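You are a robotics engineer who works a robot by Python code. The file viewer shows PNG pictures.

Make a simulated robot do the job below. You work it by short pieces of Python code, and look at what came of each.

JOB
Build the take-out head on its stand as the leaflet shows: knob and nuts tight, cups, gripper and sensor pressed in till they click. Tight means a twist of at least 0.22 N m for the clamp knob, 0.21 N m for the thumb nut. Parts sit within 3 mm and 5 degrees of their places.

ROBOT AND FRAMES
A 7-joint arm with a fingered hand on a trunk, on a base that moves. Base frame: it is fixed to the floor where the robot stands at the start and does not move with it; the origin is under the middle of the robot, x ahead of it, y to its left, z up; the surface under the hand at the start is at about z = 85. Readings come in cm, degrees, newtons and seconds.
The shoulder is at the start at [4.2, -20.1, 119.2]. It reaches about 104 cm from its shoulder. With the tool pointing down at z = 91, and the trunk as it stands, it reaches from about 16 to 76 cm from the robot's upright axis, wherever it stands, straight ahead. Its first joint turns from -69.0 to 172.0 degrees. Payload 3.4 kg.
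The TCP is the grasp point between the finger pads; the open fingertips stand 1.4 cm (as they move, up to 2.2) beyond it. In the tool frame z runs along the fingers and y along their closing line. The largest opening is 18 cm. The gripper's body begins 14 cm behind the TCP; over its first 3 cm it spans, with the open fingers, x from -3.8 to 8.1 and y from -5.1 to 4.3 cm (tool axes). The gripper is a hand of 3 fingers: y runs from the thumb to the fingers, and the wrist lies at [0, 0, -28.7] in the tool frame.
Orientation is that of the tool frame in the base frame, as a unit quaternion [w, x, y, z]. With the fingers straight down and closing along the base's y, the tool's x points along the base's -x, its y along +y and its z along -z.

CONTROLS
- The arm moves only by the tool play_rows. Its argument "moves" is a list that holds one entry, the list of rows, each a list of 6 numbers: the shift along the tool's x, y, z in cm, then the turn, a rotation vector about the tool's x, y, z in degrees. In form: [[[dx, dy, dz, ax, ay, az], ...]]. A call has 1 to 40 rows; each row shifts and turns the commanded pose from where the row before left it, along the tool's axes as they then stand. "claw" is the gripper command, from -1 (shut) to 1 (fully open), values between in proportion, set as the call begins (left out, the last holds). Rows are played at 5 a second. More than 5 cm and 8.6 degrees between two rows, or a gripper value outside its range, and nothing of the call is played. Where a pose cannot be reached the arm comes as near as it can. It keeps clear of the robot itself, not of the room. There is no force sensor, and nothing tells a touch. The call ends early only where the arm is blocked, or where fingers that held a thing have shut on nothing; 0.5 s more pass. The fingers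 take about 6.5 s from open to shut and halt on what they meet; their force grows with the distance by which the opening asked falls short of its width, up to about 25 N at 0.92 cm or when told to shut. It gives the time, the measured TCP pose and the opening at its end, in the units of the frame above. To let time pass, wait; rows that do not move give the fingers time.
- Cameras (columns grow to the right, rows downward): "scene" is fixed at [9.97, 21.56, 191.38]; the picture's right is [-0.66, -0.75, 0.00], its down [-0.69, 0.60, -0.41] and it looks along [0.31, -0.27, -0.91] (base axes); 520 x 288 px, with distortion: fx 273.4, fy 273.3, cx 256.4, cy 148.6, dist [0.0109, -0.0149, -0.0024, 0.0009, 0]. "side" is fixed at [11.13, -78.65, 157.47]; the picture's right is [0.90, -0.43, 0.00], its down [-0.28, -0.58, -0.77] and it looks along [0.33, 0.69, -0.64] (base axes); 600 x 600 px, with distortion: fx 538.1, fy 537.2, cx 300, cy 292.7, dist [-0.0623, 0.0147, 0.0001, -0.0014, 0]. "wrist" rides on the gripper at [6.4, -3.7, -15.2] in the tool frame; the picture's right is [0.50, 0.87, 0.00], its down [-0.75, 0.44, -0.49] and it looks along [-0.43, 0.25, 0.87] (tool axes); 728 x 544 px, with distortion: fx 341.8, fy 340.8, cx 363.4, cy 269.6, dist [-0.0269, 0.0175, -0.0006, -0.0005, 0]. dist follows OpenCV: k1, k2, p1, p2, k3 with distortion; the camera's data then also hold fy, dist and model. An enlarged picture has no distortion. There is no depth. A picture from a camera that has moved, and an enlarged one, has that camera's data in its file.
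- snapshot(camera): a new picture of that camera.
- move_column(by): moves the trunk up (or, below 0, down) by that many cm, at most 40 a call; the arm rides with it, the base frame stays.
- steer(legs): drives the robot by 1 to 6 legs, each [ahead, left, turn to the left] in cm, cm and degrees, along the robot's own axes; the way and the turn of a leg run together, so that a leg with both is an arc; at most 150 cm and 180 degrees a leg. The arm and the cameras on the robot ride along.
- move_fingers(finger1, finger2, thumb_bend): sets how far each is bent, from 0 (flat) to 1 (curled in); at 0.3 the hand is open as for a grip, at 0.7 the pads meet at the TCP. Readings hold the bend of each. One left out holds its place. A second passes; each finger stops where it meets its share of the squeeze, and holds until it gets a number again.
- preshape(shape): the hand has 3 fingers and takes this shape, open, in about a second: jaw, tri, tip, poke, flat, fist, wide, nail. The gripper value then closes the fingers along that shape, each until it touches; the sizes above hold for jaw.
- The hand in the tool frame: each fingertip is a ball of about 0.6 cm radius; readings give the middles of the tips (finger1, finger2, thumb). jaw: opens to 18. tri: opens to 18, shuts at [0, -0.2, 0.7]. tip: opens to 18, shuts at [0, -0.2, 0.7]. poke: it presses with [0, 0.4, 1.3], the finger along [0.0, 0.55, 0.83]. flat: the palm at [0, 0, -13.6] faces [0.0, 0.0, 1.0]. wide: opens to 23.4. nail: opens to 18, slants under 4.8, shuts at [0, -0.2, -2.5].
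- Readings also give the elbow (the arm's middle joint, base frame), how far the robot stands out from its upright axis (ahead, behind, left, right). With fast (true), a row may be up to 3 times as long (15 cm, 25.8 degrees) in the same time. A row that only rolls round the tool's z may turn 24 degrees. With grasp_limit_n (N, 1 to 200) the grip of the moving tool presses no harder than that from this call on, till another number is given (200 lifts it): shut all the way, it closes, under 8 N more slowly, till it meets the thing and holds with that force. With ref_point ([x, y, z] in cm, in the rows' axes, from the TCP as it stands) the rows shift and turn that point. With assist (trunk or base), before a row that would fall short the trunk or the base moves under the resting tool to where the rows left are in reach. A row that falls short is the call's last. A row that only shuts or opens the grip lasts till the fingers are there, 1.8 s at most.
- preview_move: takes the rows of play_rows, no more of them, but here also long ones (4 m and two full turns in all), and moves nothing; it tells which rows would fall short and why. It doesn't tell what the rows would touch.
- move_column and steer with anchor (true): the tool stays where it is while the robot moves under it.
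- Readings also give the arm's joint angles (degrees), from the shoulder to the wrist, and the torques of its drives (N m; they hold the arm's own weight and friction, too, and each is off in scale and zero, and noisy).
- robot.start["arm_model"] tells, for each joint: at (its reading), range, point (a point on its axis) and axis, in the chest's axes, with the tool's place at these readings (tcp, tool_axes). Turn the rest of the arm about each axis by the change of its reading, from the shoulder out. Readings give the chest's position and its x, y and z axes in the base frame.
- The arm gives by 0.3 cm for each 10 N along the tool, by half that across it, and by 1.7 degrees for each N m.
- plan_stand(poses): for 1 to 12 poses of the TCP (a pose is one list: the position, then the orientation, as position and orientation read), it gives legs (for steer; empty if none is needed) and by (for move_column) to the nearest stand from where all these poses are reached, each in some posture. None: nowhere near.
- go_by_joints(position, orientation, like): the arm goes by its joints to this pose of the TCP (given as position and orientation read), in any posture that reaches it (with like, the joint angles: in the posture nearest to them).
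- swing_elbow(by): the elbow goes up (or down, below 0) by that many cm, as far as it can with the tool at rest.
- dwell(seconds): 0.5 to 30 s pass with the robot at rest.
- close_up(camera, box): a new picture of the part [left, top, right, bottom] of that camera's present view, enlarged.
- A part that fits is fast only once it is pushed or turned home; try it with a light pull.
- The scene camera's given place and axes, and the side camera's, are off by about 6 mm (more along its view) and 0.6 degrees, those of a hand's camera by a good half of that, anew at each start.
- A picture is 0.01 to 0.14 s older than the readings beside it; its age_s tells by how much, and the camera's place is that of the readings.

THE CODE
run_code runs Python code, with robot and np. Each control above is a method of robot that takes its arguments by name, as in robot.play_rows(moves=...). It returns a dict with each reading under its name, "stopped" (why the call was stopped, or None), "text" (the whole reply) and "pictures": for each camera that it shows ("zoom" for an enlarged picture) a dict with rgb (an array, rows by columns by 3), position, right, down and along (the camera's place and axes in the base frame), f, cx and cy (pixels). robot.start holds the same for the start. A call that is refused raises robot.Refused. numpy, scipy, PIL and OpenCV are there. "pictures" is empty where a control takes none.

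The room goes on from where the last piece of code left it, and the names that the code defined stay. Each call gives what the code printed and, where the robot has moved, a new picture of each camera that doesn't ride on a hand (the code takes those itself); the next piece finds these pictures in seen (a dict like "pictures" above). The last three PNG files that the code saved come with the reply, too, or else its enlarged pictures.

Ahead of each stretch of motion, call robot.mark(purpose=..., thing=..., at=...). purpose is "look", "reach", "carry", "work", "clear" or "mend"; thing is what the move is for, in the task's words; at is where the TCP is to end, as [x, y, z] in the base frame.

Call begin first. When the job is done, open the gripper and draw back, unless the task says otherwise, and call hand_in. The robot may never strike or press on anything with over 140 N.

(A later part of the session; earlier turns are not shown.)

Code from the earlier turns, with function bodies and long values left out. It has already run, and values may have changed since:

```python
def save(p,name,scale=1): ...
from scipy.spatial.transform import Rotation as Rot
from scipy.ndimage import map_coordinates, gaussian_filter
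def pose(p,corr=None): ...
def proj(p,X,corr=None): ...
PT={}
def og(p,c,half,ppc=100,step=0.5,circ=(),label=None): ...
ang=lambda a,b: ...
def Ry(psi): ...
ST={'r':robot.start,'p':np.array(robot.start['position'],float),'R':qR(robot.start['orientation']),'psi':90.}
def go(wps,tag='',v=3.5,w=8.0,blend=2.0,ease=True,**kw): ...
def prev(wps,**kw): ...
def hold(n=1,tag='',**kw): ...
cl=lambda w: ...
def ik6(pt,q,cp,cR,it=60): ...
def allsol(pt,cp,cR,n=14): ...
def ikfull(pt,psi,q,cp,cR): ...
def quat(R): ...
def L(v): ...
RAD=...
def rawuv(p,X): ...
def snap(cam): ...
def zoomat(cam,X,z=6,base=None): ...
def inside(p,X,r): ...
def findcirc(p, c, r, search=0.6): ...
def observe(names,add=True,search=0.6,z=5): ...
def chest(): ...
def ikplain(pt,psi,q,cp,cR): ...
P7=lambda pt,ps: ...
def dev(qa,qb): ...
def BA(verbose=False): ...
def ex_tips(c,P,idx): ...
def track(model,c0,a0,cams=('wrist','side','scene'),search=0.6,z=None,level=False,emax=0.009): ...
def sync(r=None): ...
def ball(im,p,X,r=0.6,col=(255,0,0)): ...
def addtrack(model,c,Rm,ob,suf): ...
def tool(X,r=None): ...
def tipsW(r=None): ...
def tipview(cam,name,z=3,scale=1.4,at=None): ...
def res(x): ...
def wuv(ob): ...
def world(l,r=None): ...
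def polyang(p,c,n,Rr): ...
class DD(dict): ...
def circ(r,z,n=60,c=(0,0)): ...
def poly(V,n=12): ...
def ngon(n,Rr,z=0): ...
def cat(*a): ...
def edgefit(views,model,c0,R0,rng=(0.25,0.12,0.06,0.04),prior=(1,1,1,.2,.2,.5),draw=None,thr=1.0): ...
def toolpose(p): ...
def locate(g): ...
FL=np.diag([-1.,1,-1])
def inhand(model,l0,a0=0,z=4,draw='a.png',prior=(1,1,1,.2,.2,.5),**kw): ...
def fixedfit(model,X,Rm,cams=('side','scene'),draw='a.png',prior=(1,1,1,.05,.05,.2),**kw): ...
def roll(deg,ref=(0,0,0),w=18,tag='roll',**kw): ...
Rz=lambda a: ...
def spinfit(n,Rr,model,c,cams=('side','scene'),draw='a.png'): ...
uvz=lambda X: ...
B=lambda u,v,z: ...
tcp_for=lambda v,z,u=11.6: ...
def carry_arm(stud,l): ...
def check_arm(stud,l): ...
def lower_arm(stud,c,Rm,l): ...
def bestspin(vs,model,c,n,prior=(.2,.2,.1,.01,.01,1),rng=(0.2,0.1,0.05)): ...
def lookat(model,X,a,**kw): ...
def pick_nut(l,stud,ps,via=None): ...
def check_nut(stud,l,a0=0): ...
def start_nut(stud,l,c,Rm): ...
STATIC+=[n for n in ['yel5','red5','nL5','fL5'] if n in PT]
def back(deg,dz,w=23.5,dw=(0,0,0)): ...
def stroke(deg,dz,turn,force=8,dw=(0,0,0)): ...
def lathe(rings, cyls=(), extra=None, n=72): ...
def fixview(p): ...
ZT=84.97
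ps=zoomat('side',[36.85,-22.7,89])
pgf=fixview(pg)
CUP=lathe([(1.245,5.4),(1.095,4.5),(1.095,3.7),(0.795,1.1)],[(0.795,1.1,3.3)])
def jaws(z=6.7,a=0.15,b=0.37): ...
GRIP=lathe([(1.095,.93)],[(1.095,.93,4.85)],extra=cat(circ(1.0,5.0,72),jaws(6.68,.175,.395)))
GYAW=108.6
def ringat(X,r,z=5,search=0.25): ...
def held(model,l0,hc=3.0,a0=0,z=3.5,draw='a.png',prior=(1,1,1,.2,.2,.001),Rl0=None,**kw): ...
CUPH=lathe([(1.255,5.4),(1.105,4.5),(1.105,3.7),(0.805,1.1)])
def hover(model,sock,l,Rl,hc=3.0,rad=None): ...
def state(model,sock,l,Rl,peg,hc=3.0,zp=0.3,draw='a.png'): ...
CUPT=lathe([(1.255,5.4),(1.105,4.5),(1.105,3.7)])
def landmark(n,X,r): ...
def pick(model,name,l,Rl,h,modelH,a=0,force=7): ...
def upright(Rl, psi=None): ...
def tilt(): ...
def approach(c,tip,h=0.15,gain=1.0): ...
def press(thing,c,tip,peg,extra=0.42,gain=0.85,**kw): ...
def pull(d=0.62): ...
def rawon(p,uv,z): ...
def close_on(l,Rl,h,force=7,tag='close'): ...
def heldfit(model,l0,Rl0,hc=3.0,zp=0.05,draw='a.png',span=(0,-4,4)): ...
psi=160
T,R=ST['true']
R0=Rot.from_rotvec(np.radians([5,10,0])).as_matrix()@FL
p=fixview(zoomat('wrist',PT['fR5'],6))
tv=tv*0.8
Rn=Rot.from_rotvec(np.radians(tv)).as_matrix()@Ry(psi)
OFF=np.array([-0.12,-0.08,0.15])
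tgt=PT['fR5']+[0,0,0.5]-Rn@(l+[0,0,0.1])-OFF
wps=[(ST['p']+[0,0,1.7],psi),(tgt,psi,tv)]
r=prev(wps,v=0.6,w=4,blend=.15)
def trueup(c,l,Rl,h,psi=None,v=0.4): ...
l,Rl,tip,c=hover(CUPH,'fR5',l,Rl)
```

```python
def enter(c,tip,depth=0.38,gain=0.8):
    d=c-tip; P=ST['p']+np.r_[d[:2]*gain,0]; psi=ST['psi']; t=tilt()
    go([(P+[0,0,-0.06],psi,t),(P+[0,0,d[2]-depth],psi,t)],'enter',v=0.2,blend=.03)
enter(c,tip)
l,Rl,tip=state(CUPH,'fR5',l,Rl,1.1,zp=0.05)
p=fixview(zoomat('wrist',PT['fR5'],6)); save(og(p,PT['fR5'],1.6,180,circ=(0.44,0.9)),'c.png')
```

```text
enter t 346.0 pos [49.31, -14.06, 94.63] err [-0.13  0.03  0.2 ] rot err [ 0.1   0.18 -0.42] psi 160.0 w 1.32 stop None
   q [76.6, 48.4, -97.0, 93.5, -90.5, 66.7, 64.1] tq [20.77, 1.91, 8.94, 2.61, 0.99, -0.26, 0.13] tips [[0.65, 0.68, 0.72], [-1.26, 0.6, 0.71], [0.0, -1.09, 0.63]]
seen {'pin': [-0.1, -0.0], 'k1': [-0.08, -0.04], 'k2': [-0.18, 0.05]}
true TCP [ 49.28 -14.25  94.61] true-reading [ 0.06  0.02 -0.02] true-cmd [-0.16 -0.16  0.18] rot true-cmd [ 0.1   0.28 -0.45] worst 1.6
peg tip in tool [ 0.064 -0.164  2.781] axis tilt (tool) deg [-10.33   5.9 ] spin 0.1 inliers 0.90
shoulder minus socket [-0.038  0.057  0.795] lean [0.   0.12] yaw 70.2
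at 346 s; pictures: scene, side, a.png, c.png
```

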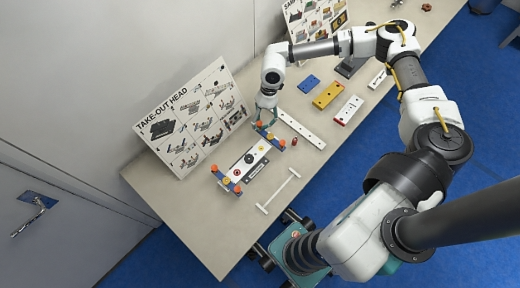

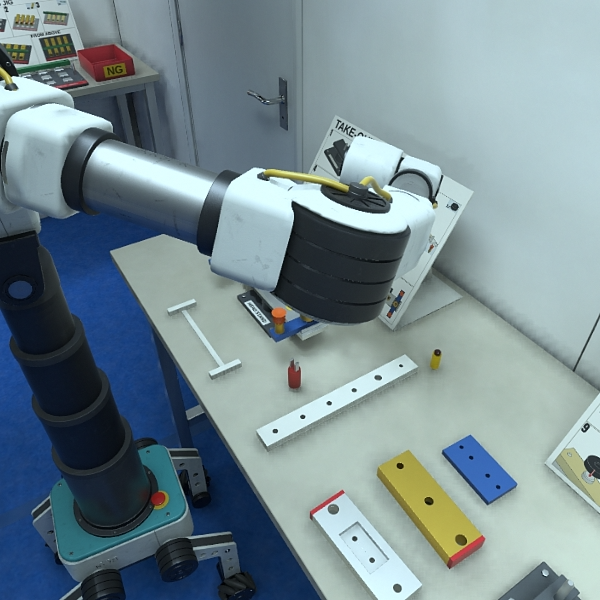

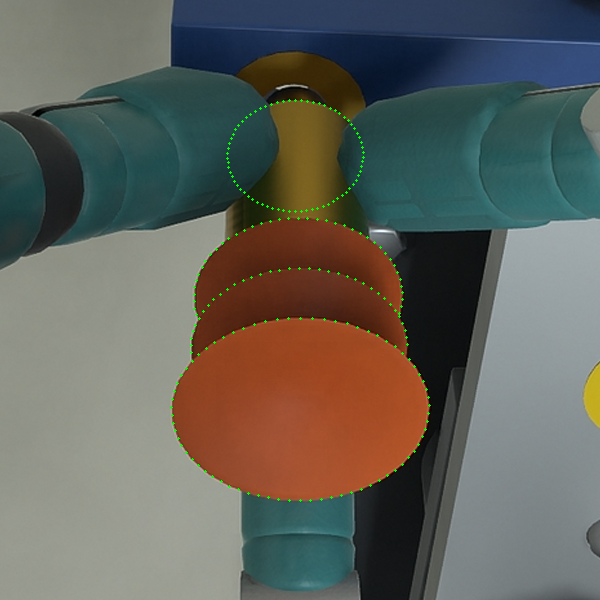

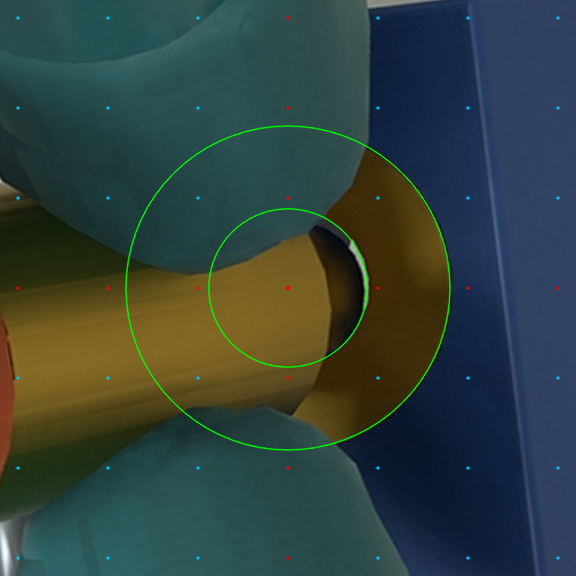

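```python
robot.mark(purpose='work',thing='fourth cup',at=(ST['p']+[0,0,-1.2]).round(2).tolist())
go([(ST['p']+[0.015,-0.022,-0.55],psi,tilt())],'slide',v=0.2)
l,Rl,tip=state(CUPT,'fR5',l,Rl,1.1,zp=0.1)
p=fixview(zoomat('wrist',PT['fR5'],6)); save(og(p,PT['fR5'],1.6,180,circ=(0.44,0.9)),'c.png')
```

```text
slide t 347.1 pos [49.39, -14.09, 94.1] err [-0.06  0.02  0.22] rot err [ 0.1   0.18 -0.42] psi 160.0 w 1.31 stop None
   q [76.1, 48.3, -97.1, 93.2, -90.8, 66.2, 64.0] tq [20.58, 1.25, 8.87, 2.48, 1.01, -0.26, 0.18] tips [[0.66, 0.81, 0.63], [-1.26, 0.6, 0.71], [0.0, -1.09, 0.63]]
seen {'pin': [-0.08, -0.07], 'yel5': [-0.08, -0.08], 'k1': [-0.08, -0.09], 'k2': [-0.07, -0.15]}
true TCP [ 49.26 -14.21  94.03] true-reading [ 0.07  0.08 -0.01] true-cmd [-0.19 -0.1   0.15] rot true-cmd [ 0.06  0.29 -0.45] worst 1.2
peg tip in tool [ 0.058 -0.157  2.789] axis tilt (tool) deg [-10.57   5.84] spin 0.1 inliers 0.97
shoulder minus socket [-0.056  0.105  0.212] lean [0.15 0.36] yaw 70.2
at 347 s; pictures: scene, side, a.png, c.png
```

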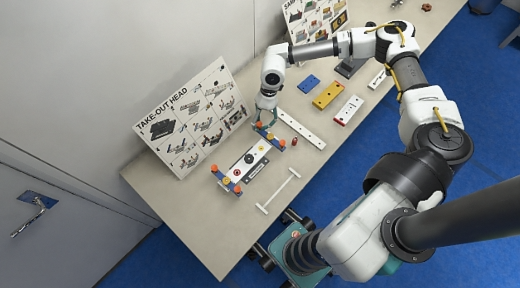

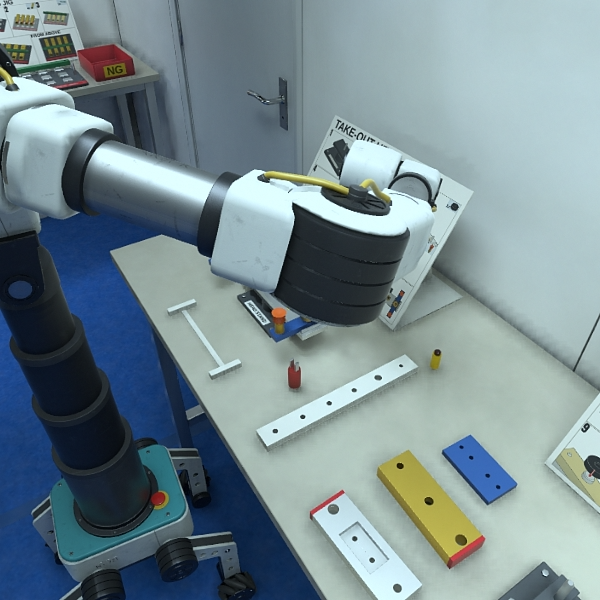

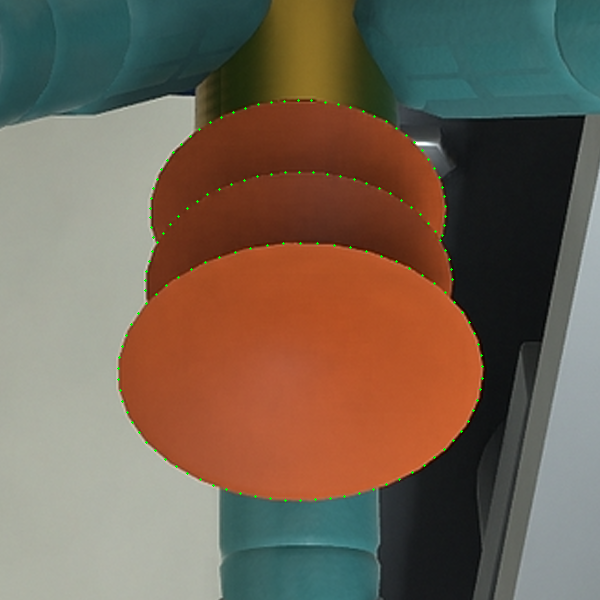

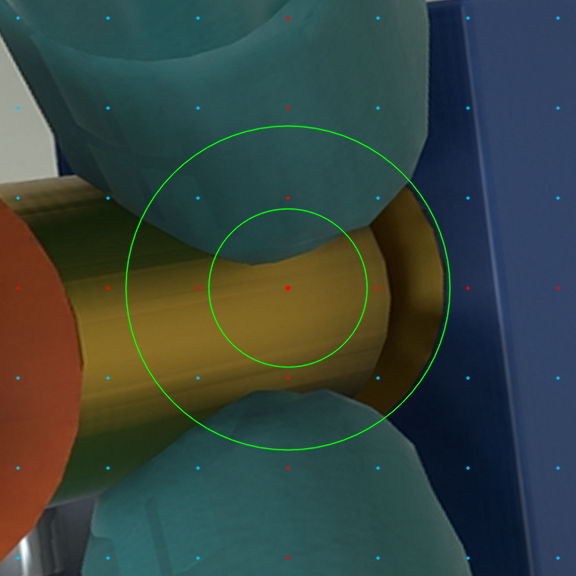

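```python
go([(ST['p']+[0.03,-0.045,-0.1],psi,tilt()),(ST['p']+[0.03,-0.045,-0.62],psi,tilt())],'press',v=0.22,blend=.03)
l,Rl,tip=state(CUPT,'fR5',l,Rl,1.1,zp=0.1); tip0=tip.copy()
p0=zoomat('scene',PT['fR5']+[0,0,3]); 
cc,Rm=fixedfit(CUPT,np.r_[PT['fR5'][:2],91.07],np.eye(3),cams=('scene',),draw='b.png',prior=(1,1,.001,.001,.001,.001))
p=fixview(zoomat('wrist',PT['fR5'],6)); save(og(p,PT['fR5'],1.6,180,circ=(0.8,0.9)),'c.png')
```

```text
press t 348.4 pos [49.28, -14.19, 93.78] err [-0.2  -0.03  0.52] rot err [ 0.2   0.24 -0.35] psi 160.0 w 1.32 stop None
   q [75.7, 48.2, -97.1, 92.7, -90.8, 65.9, 63.6] tq [17.64, 1.69, 7.26, 2.47, 0.32, -0.23, 0.19] tips [[0.56, 0.6, 0.63], [-1.26, 0.6, 0.71], [0.0, -1.09, 0.63]]
seen {'pin': [-0.17, 0.05], 'k1': [-0.2, -0.01], 'k2': [-0.3, 0.15]}
true TCP [ 49.3  -14.22  93.68] true-reading [ 0.11  0.03 -0.08] true-cmd [-0.19 -0.07  0.42] rot true-cmd [ 0.18  0.18 -0.46] worst 2.1
peg tip in tool [ 0.036 -0.127  2.715] axis tilt (tool) deg [-10.32   5.81] spin 0.1 inliers 0.96
shoulder minus socket [-0.036  0.104 -0.055] lean [-0.01 -0.01] yaw 70.2
fixed fit [ 49.376 -13.83   91.07 ] tilt [-0.  0.] spin 0.0 inl 0.87
at 348 s; pictures: scene, side, a.png, b.png, c.png
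```

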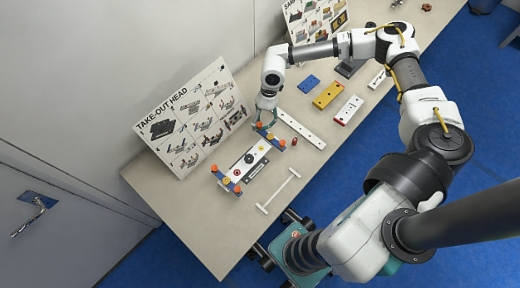

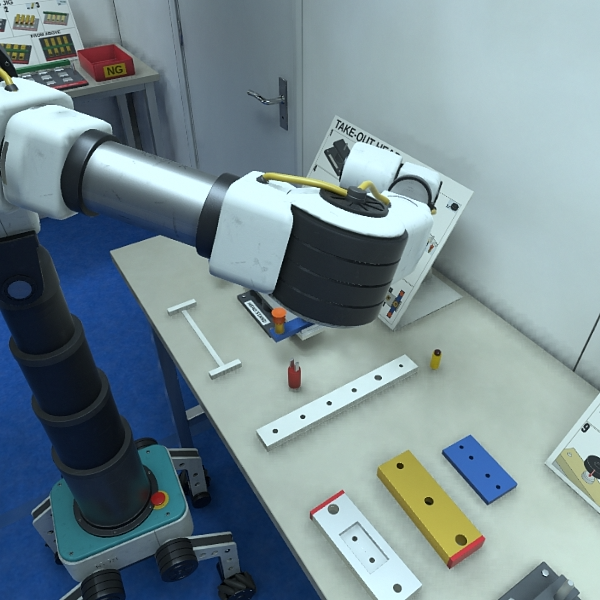

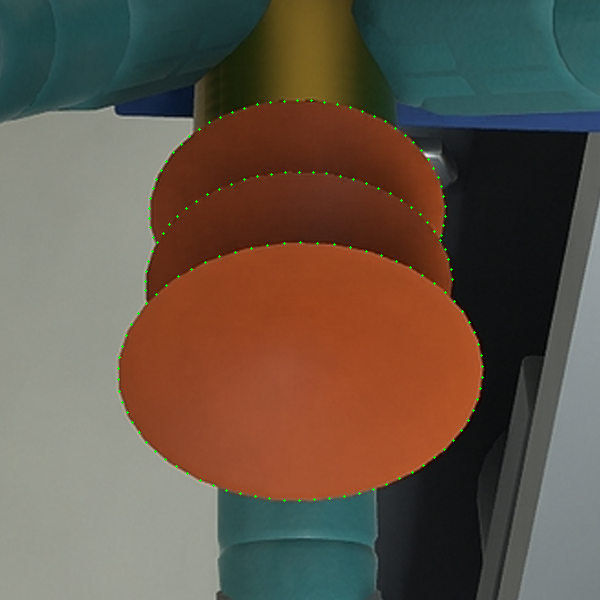

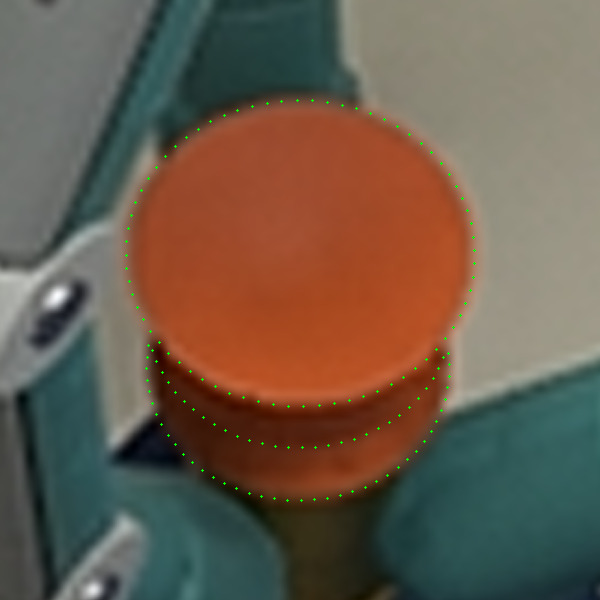

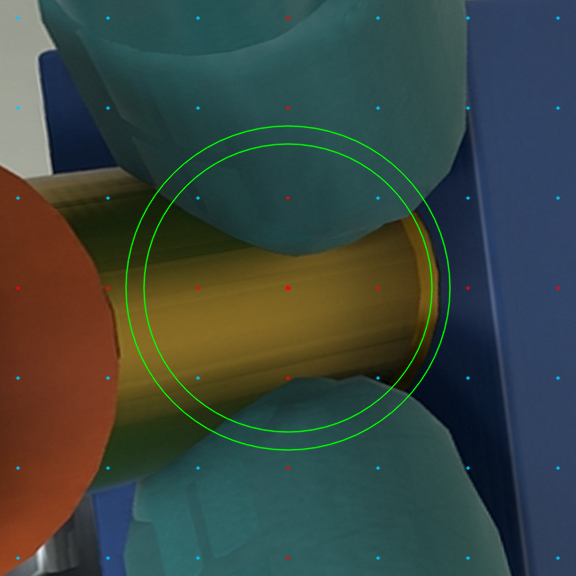

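```python
pull(0.62)
l,Rl,tip=state(CUPT,'fR5',l,Rl,1.1,zp=0.1)
cc,Rm=fixedfit(CUPT,np.r_[PT['fR5'][:2],91.07],np.eye(3),cams=('scene',),draw='b.png',prior=(1,1,.001,.001,.001,.001))
p=fixview(zoomat('wrist',PT['fR5'],6)); save(og(p,PT['fR5'],1.6,180,circ=(0.8,0.9)),'c.png')
```

```text
pull t 349.2 pos [49.38, -14.29, 93.85] err [-0.1  -0.13 -0.03] rot err [ 0.14  0.33 -0.34] psi 160.0 w 1.31 stop None
   q [75.8, 48.2, -97.1, 92.8, -90.8, 66.1, 63.6] tq [22.39, 3.24, 9.19, 2.39, 0.74, -0.01, 0.19] tips [[0.56, 0.6, 0.63], [-1.33, 0.64, 0.75], [0.0, -1.09, 0.63]]
seen {'pin': [-0.09, 0.08], 'yel5': [-0.09, 0.06], 'k1': [-0.15, 0.04], 'k2': [-0.19, 0.23]}
true TCP [ 49.29 -14.24  93.73] true-reading [ 0.04  0.02 -0.09] true-cmd [-0.2  -0.08 -0.14] rot true-cmd [ 0.13  0.31 -0.44] worst 1.3
peg tip in tool [ 0.031 -0.135  2.781] axis tilt (tool) deg [-10.22   5.88] spin 0.1 inliers 0.99
shoulder minus socket [-0.045  0.105 -0.067] lean [ 0.02 -0.03] yaw 70.2
fixed fit [ 49.374 -13.832  91.07 ] tilt [ 0. -0.] spin 0.0 inl 0.85
at 349 s; pictures: scene, side, a.png, b.png, c.png
```

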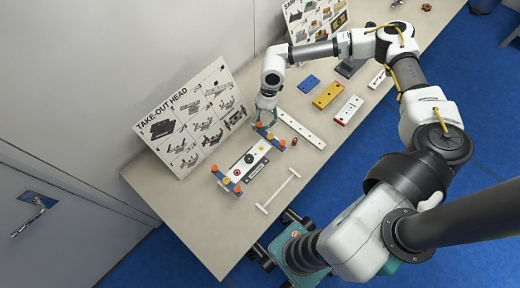

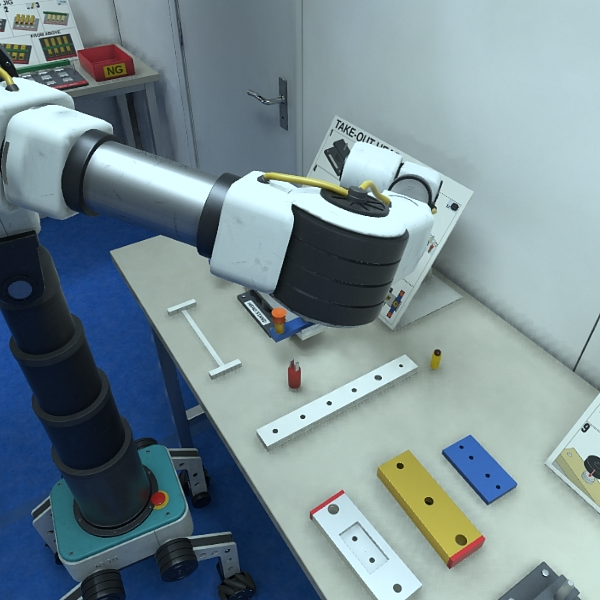

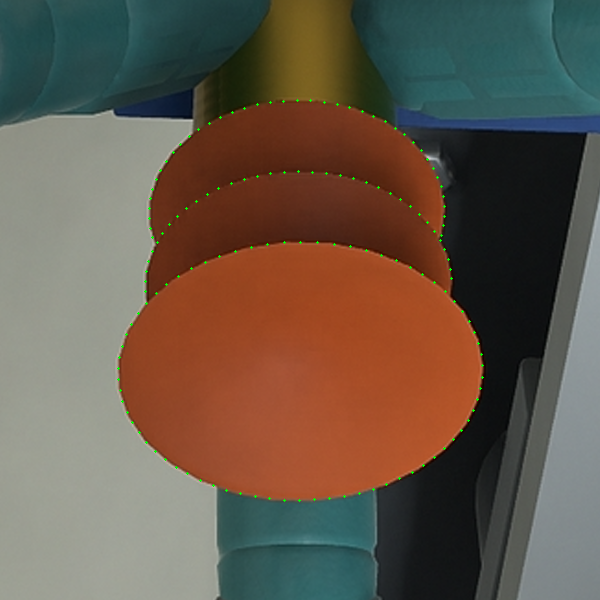

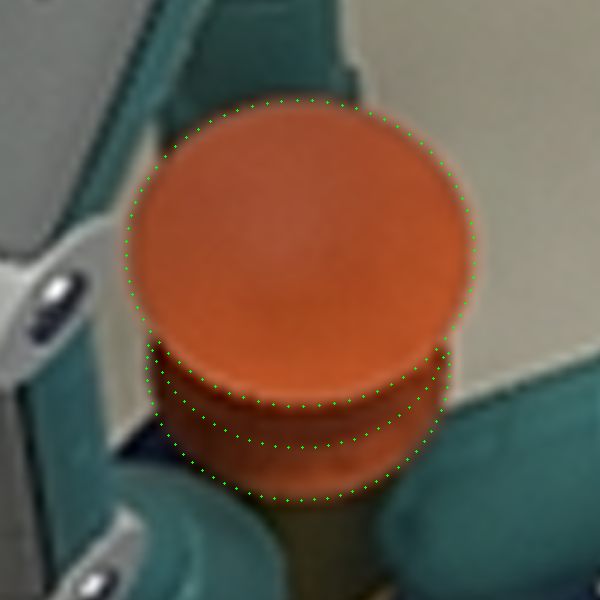

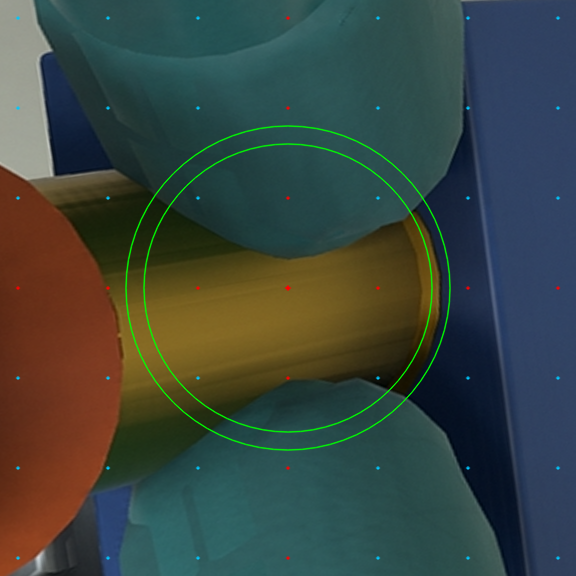

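```python
landmark('k4',[49.365,-13.85,96.46],RAD['c1'])
t=tilt(); OFF=np.array([-0.2,-0.1,0.14]); c=PT['grip']-OFF; P=ST['p']+[0.03,0.3,0]
wps=[(P+[0,0,0.8],160,t),(np.r_[P[:2],100],160,t*.7),(np.r_[c[:2],99.4],193),(np.r_[c[:2],93.6],195)]
r=prev(wps+[(np.r_[c[:2],88.8],195)],v=2.8,blend=1.5); assert 'every row is in reach' in r['text']
robot.mark(purpose='clear',thing='fourth cup',at=np.r_[P[:2],98.6].round(2).tolist())
hold(1,'open',claw=cl(4.0))
robot.mark(purpose='reach',thing='gripper',at=[round(c[0],2),round(c[1],2),88.7])
go(wps,'over gripper',v=2.8,blend=1.5); psi=195
g=observe(STATIC,z=3.5); T=locate(g); R=ST['true'][1]
l,Rl=held(GRIP,R.T@(np.r_[PT['grip'][:2],ZT]-T),hc=3.5,Rl0=R.T@Rz(GYAW),prior=(1,1,.03,.002,.002,.1),rng=(.15,.08,.04)); print('from tool',(R@(l+Rl@[0,0,3.2])).round(3),'yaw',ang([0,0],(R@Rl)[:2,0]))
save(snap('wrist'),'b.png')
```

```text
14 every row is in reach
fingertips at the last pose, as now bent (base frame): [[36.3, -23.3, 88.4], [35.9, -21.4, 88.2], [37.9, -22.3, 88.4]]
open t 350.7 pos [49.46, -14.26, 93.97] err [-0.02 -0.1   0.09] rot err [ 0.1   0.18 -0.42] psi 160.0 w 3.98 stop None
   q [76.0, 48.3, -97.0, 92.9, -90.8, 66.2, 63.7] tq [21.0, 1.97, 8.74, 3.0, 0.96, -0.15, 0.11] tips [[2.12, 1.29, 0.71], [-2.32, 1.27, 0.78], [0.12, -2.63, 0.79]]
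over gripper t 353.5 pos [36.78, -22.62, 93.83] err [-0.24 -0.05  0.23] rot err [-0.27  0.21 -0.46] psi 195.0 w 4.01 stop None
   q [79.9, 61.4, -104.8, 117.7, -106.3, 72.0, 45.1] tq [15.56, 1.82, 7.62, 3.34, 0.81, -0.17, 0.17] tips [[2.35, 1.3, 0.73], [-2.32, 1.27, 0.78], [0.12, -2.63, 0.79]]
seen {'w3': [-0.04, -0.06], 'w4': [-0.04, -0.06], 'w5': [-0.05, -0.06], 'w6': [-0.05, -0.05], 'red5': [-0.05, 0.04], 'k1': [-0.06, -0.06]}
true TCP [ 36.85 -22.62  93.76] true-reading [ 0.05  0.07 -0.01] true-cmd [-0.17 -0.05  0.16] rot true-cmd [-0.3   0.12 -0.54] worst 1.1
peg tip in tool [-5.000e-03  1.100e-02  8.809e+00] axis tilt (tool) deg [0.34 0.17] spin 4.2 inliers 0.75
from tool [-0.028 -0.047 -5.609] yaw 108.62982928531285
at 354 s; pictures: scene, side, a.png, b.png
```

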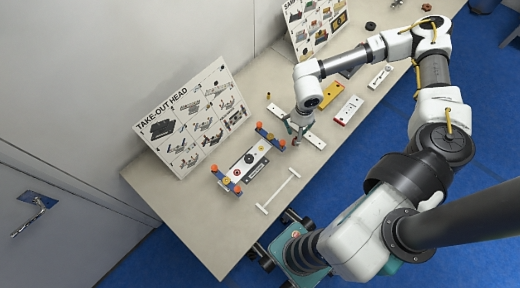

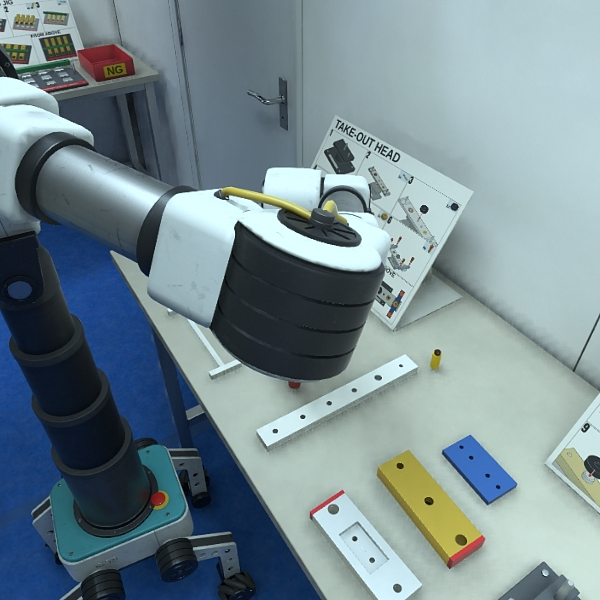

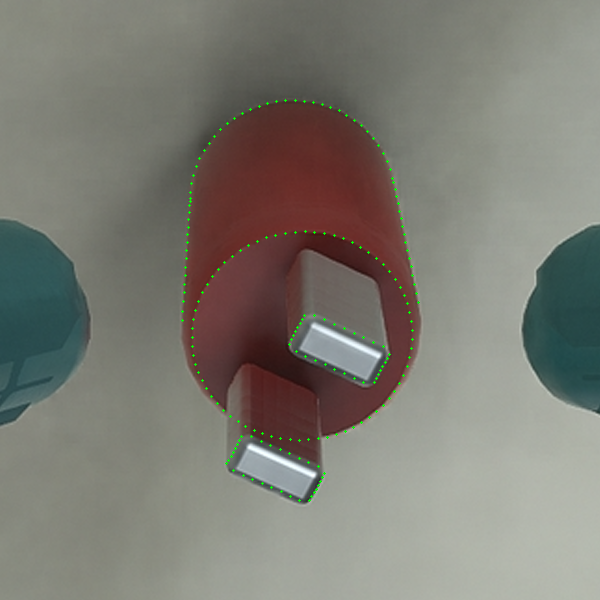

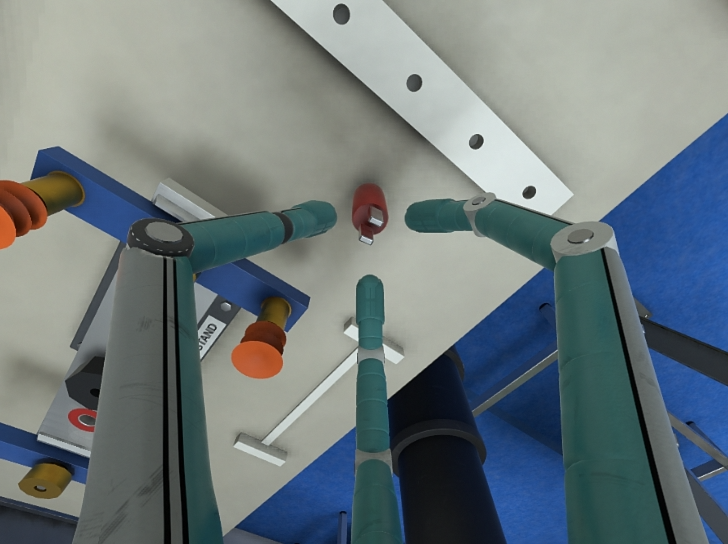

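```python
CH=np.array([0.03,-0.03,0])
l,Rl=pick(GRIP,'grip',l,Rl,3.5,GRIP)
l,Rl=heldfit(GRIP,l,Rl,hc=3.8,span=(0,-2,2),draw='b.png')
save(snap('wrist'),'c.png')
```

```text
down t 355.1 pos [36.8, -22.58, 89.16] err [-0.16  0.02  0.17] rot err [-0.27  0.21 -0.46] psi 195.0 w 4.01 stop None
   q [76.5, 59.2, -107.5, 113.9, -109.7, 67.2, 45.4] tq [15.97, 2.41, 7.44, 3.39, 0.72, -0.12, 0.14] tips [[2.35, 1.3, 0.73], [-2.32, 1.27, 0.78], [0.12, -2.63, 0.79]]
seen {'w4': [0.0, 0.06], 'w5': [-0.03, 0.06], 'w6': [-0.06, 0.06], 'pin': [0.03, 0.34], 'red5': [-0.01, 0.56], 'k1': [-0.08, 0.27]}
true TCP [ 36.84 -22.75  89.17] true-reading [-0.01 -0.07 -0.12] true-cmd [-0.11 -0.15  0.18] rot true-cmd [-0.35  0.16 -0.5 ] worst 1.9
peg tip in tool [-0.103 -0.01   4.209] axis tilt (tool) deg [0.3  0.05] spin 0.3 inliers 0.56
grip point off chuck centre [-0.115  0.023  0.71 ]
close t 357.6 pos [36.75, -22.52, 89.02] err [-0.17 -0.01  0.03] rot err [-0.25  0.05 -0.46] psi 195.0 w 1.95 stop None
   q [76.4, 59.0, -107.5, 113.9, -109.9, 67.2, 45.6] tq [16.6, 2.48, 7.78, 3.88, 0.92, -0.02, 0.17] tips [[1.37, 0.84, 0.65], [-1.28, 0.73, 0.69], [-0.01, -1.39, 0.55]]
peg tip in tool [-0.118  0.142  4.691] axis tilt (tool) deg [-0.78  0.15] spin -4.4 inliers 0.42
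peg tip in tool [-0.129  0.193  4.771] axis tilt (tool) deg [-1.38 -1.54] inliers 0.55
at 358 s; pictures: scene, side, a.png, b.png, c.png
```

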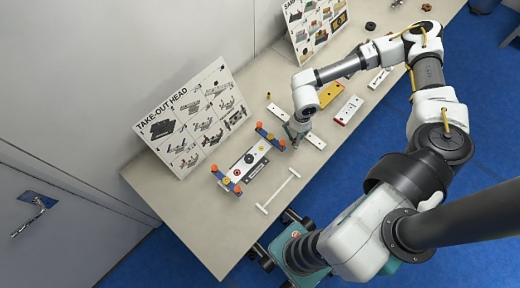

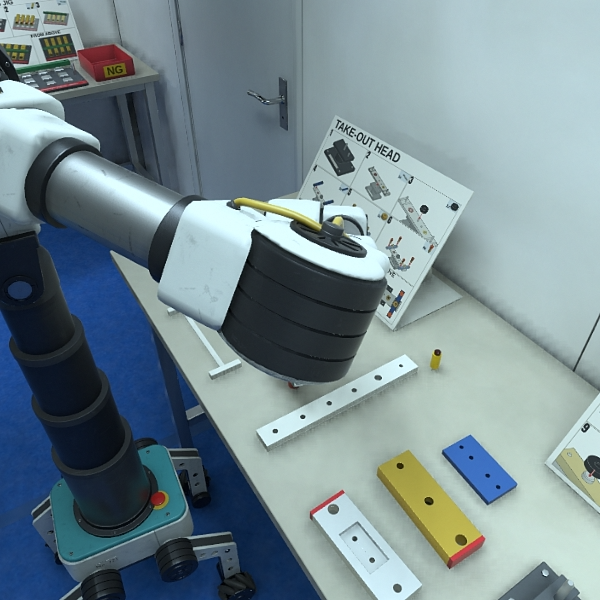

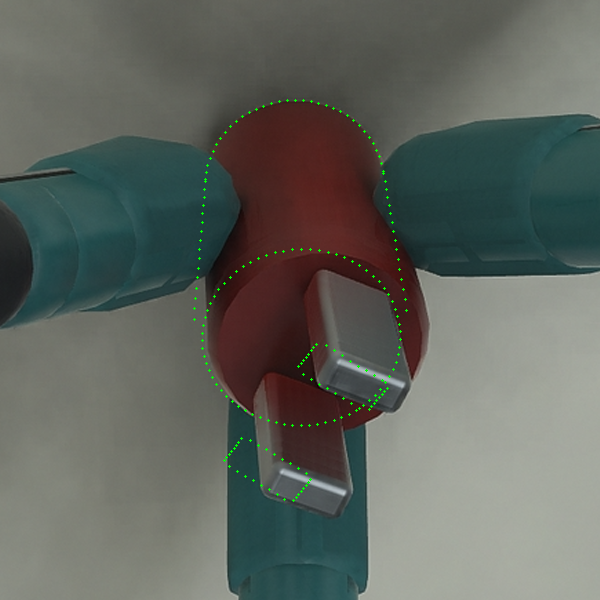

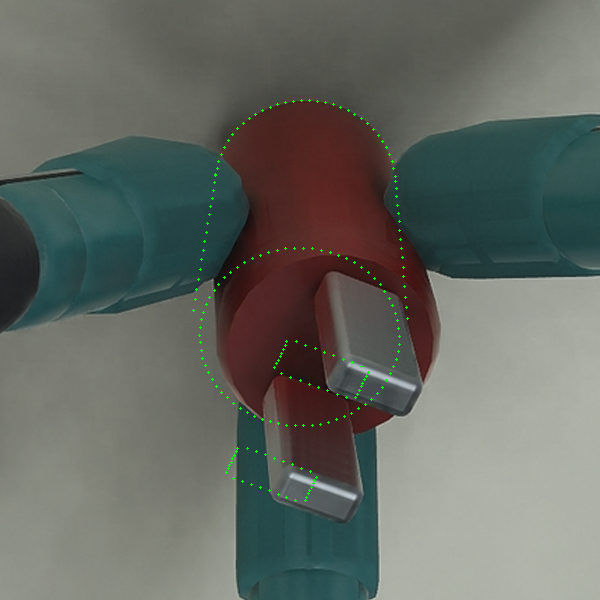

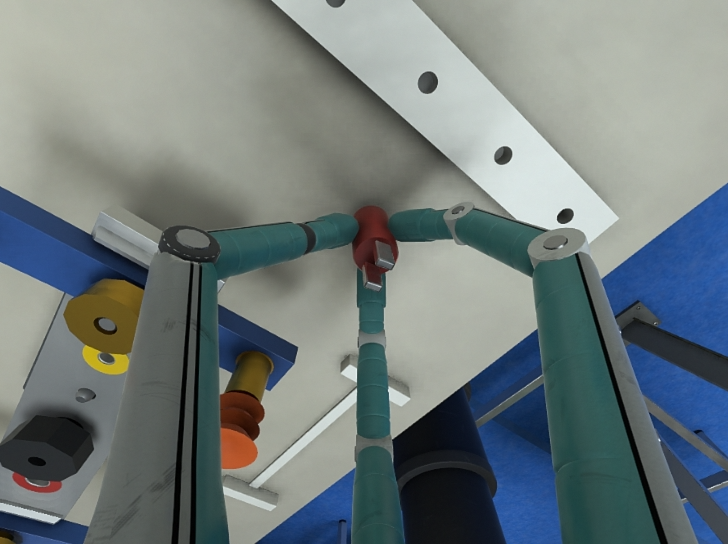

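```python
GP=dict(zb=0.95,zc=4.8,zt=5.0,zj=6.7,a=0.175,b=0.40,r=1.10)
def GRIP(p,c,Rm):
    o=Rm.T@(pose(p)[0]-c); az=np.arctan2(o[1],o[0]); out=[]; G=GP; boxes=[(np.array([s*.6-G['a'],-G['b'],G['zt']]),np.array([s*.6+G['a'],G['b'],G['zj']])) for s in(-1,1)]
    def arc(r,z,a0,a1,n):
        th=az+np.radians(np.linspace(a0,a1,n)); return np.c_[r*np.cos(th),r*np.sin(th),0*th+z],np.c_[-np.sin(th),np.cos(th),0*th]
    def free(P,Tn,skip=None):
        ok=np.ones(len(P),bool)
        for i,(lo,hi) in enumerate(boxes):
            if i==skip: continue
            d=o-P; t1=(lo-.05-P)/d; t2=(hi+.05-P)/d; ok&=~((np.minimum(t1,t2).max(1)<np.maximum(t1,t2).min(1))&(np.maximum(t1,t2).min(1)>0))
        return P[ok],Tn[ok]
    if G.get('bottom',True): out.append(arc(G['r'],G['zb'],-70,70,50))
    out+=[free(*arc(G['r'],G['zc'],100,260,40)),free(*arc(1.0,G['zt'],-100,100,36))]
    for i,(lo,hi) in enumerate(boxes):
        m=(lo+hi)/2; h=(hi-lo)/2
        for ax in range(3):
            j,k=[x for x in range(3) if x!=ax]
            for sj in(-1,1):
                for sk in(-1,1):
                    vj=sj*(o[j]-m[j])>h[j]; vk=sk*(o[k]-m[k])>h[k]
                    if vj==vk: continue
                    n=10 if ax else 6; P=np.tile(m,(n,1)); P[:,ax]+=np.linspace(-.7,.7,n)*h[ax]; e=0 if (k==2 and sk<0) else 0.015
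                    P[:,j]+=sj*(h[j]-e); P[:,k]+=sk*(h[k]-e); out.append(free(P,np.tile(np.eye(3)[ax],(n,1)),i))
    return cat(*out)
STATIC[:]=[n for n in STATIC]
g=observe(STATIC,z=3.5); T=locate(g); R=ST['true'][1]
l0=R.T@(np.r_[PT['grip'][:2],ZT]-T); print(l0)
R0=Rot.from_rotvec(np.radians([2.3,-1.0,0])).as_matrix()@R.T@Rz(GYAW)
for zb in (0.9,1.0,0.95):
    GP['zb']=zb; l,Rl=heldfit(GRIP,l0,R0,hc=3.8,zp=0.01,span=(0,-1,1),draw='b.png'); print(zb,T+R@l,ang([0,0],(R@Rl)[:2,0]))
```

```text
seen {'w4': [-0.06, 0.14], 'w5': [-0.07, 0.14], 'w6': [-0.08, 0.15], 'pin': [-0.02, 0.19], 'yel5': [-0.02, 0.19], 'k1': [-0.07, 0.17]}
true TCP [ 36.81 -22.62  89.11] true-reading [ 0.05 -0.14 -0.02] true-cmd [-0.11 -0.11  0.12] rot true-cmd [-0.24  0.2  -0.46] worst 2.0
[ 0.04143089 -0.01891482  4.14332985]
peg tip in tool [-0.018  0.012  4.142] axis tilt (tool) deg [0.95 2.26] inliers 0.77
0.9 [ 36.77501929 -22.62549453  84.97077877] 110.98574287021195
peg tip in tool [ 0.013 -0.016  4.143] axis tilt (tool) deg [0.64 2.55] inliers 0.81
1.0 [ 36.8103493  -22.64802879  84.97024586] 110.94481044681646
peg tip in tool [-4.000e-03 -3.000e-03  4.143e+00] axis tilt (tool) deg [0.81 2.41] inliers 0.80
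0.95 [ 36.79295375 -22.63552574  84.96980336] 110.95216678003689
at 358 s; pictures: b.png
```

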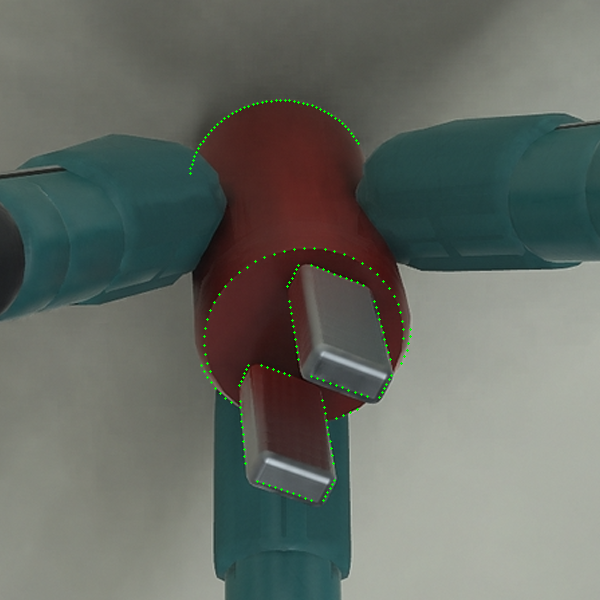

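```python
def score(views,model,c,Rm):
    s=0
    for p in views:
        P,Tn=model(p,c,Rm); uv=proj(p,c+P@Rm.T); t=proj(p,c+(P+1e-3*Tn)@Rm.T)-uv; t/=np.linalg.norm(t,axis=1,keepdims=True); nn=np.c_[t[:,1],-t[:,0]]
        if 'sm' not in p: p['sm']=gaussian_filter(p['rgb'].astype(float),(.8,.8,0))
        f=lambda Q:np.stack([map_coordinates(p['sm'][...,j],[Q[:,1],Q[:,0]],order=1,mode='nearest') for j in range(3)],-1)
        s+=np.log1p(np.linalg.norm(f(uv+.7*nn)-f(uv-.7*nn),axis=1)/2).mean()
    return s
from scipy.optimize import minimize
keys=['zb','zc','zt','zj','a','b','r']
def obj(x):
    GP.update(zip(keys,x[3:])); return -score([pgf,ps],GRIP,np.r_[x[:2],ZT],Rz(x[2]*30))
x0=np.r_[36.82,-22.675,108.6/30,0.95,4.75,4.95,6.72,.175,.4,1.1]
s=minimize(obj,x0,method='Nelder-Mead',options=dict(initial_simplex=np.vstack([x0,x0+0.03*np.eye(10)]),maxfev=2500,xatol=1e-3,fatol=1e-4)); obj(s.x); print(s.x[:2],s.x[2]*30,{k:round(float(v),3) for k,v in GP.items()},s.fun)
c_,Rm_,q=edgefit([pgf,ps],GRIP,np.r_[s.x[:2],ZT],Rz(s.x[2]*30),rng=(.04,),prior=(1,1,.001,.001,.001,.1),draw='a.png'); print(q)
l,Rl=heldfit(GRIP,l0,R0,hc=3.8,zp=0.02,span=(0,-1,1),draw='b.png'); print(T+R@l,ang([0,0],(R@Rl)[:2,0]))
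```

```text
[ 36.81546295 -22.67260826] 108.88339879988008 {'zb': 0.946, 'zc': 4.74, 'zt': 4.98, 'zj': 6.751, 'a': 0.202, 'b': 0.382, 'r': 1.096} -5.202251783092237
0.7037037037037037
peg tip in tool [ 0.    -0.005  4.145] axis tilt (tool) deg [0.69 2.49] inliers 0.76
[ 36.79606311 -22.63845372  84.96831614] 110.89314508182092
at 358 s; pictures: a.png, b.png
```

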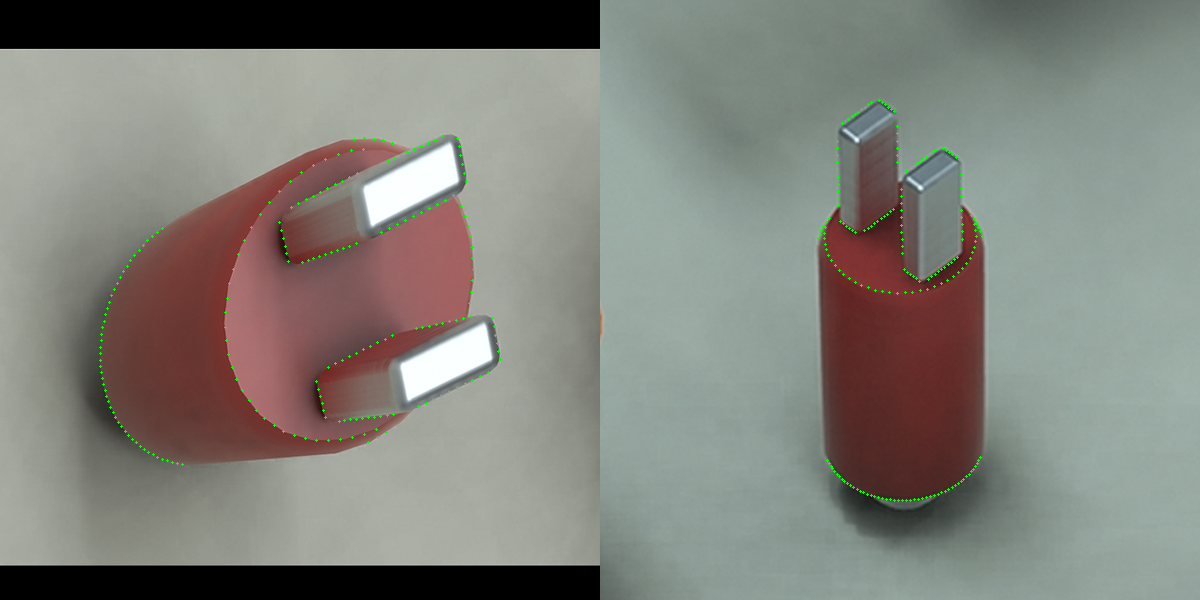

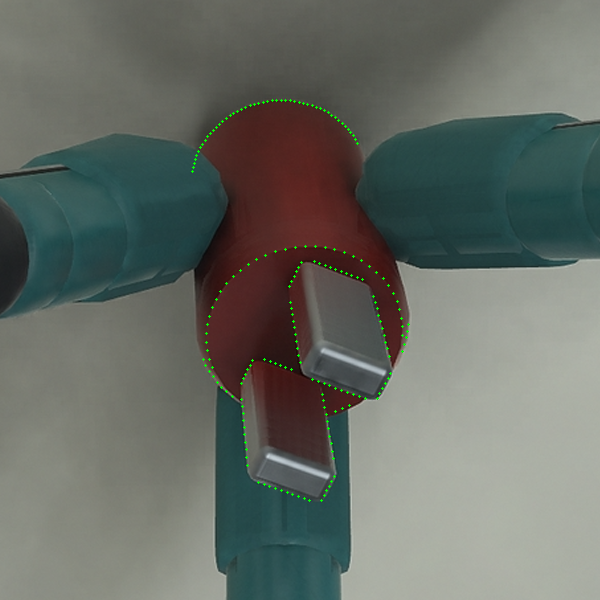

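```python
psi=195+186.64-ang([0,0],(R@Rl)[:2,0]); tv,Rn=upright(Rl,psi); tv*=0.8; Rn=Rot.from_rotvec(np.radians(tv)).as_matrix()@Ry(psi); print(psi,tv)
OFF=np.array([-0.1,-0.1,0.1])
tgt=PT['red5']+[0,0,0.55]-Rn@l-OFF
wps=[(np.r_[ST['p'][:2],102.6],210),(np.r_[ST['p'][:2]*.55+tgt[:2]*.45,102.2],240,tv*.5),(np.r_[tgt[:2],100],psi,tv),(tgt,psi,tv)]
r=prev(wps,v=3,blend=2.2); assert 'every row is in reach' in r['text']
robot.mark(purpose='carry',thing='gripper',at=(tgt-[0,0,1.5]).round(2).tolist())
go(wps,'carry',v=3,blend=2.2,claw=-1,grasp_limit_n=11)
def hover(model,sock,l,Rl,hc=3.0,rad=None,hole=0.42):
    g=observe([n for n in STATIC if n!=sock],z=3.5); T=locate(g); R=ST['true'][1]
    l,Rl=heldfit(model,l,Rl,hc=hc,zp=0.04,span=(0,-1.5,1.5))
    c,p=ringat(PT[sock],rad or RAD[sock],6,0.2); tip=T+R@l
    print('peg tip',tip.round(3),'minus socket (map)',(tip-PT[sock]).round(3),'minus socket (seen)',(tip-c).round(3),'lean',np.degrees((R@Rl)[:2,2]).round(2),'yaw %.1f'%ang([0,0],(R@Rl)[:2,0]))
    save(og(p,PT[sock],1.8,160,circ=(hole,RAD[sock])),'b.png')
    return l,Rl,tip,c
l,Rl,tip,c=hover(GRIP,'red5',l,Rl,hc=3.8,hole=0.64)
cc,Rm=fixedfit(GRIP,tip,ST['true'][1]@Rl,draw='c.png',prior=(1,1,1,.05,.05,.1),rng=(.15,.08,.04))
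```

```text
270.74685491817905 [-1.78646018 -0.73630417 -0.00934383]
17 every row is in reach
fingertips at the last pose, as now bent (base frame): [[42.6, 4.3, 95.0], [39.9, 4.3, 94.9], [41.2, 6.5, 94.9]]
carry t 361.5 pos [41.21, 5.12, 95.62] err [-0.    0.07  0.06] rot err [ 0.07  0.38 -0.28] psi 270.7 w 1.93 stop None
   q [83.3, 16.6, -103.7, 97.0, -99.5, 77.2, -7.9] tq [22.46, -0.17, 8.91, 2.7, 0.82, -0.14, 0.17] tips [[1.35, 0.84, 0.74], [-1.28, 0.73, 0.76], [-0.06, -1.29, 0.56]]
seen {'w3': [0.04, 0.08], 'w4': [0.04, 0.07], 'pin': [0.04, 0.05], 'v1': [0.06, 0.06], 'k2': [0.0, -0.03], 'k3': [0.01, 0.01]}
true TCP [41.25  5.06 95.65] true-reading [-0.01  0.    0.02] true-cmd [0.04 0.01 0.1 ] rot true-cmd [-0.01  0.18 -0.41] worst 2.0
peg tip in tool [1.500e-02 4.000e-03 4.142e+00] axis tilt (tool) deg [-0.18  2.43] inliers 0.73
ring [41.169  4.824 90.964] r 1.446 e 0.0060
peg tip [41.304  4.929 91.514] minus socket (map) [0.139 0.099 0.55 ] minus socket (seen) [0.135 0.104 0.55 ] lean [-0.71 -0.63] yaw -174.3
fixed fit [41.315  4.955 91.562] tilt [-0.8 -0.9] spin -174.6 inl 0.71
at 362 s; pictures: scene, side, a.png, b.png, c.png
```

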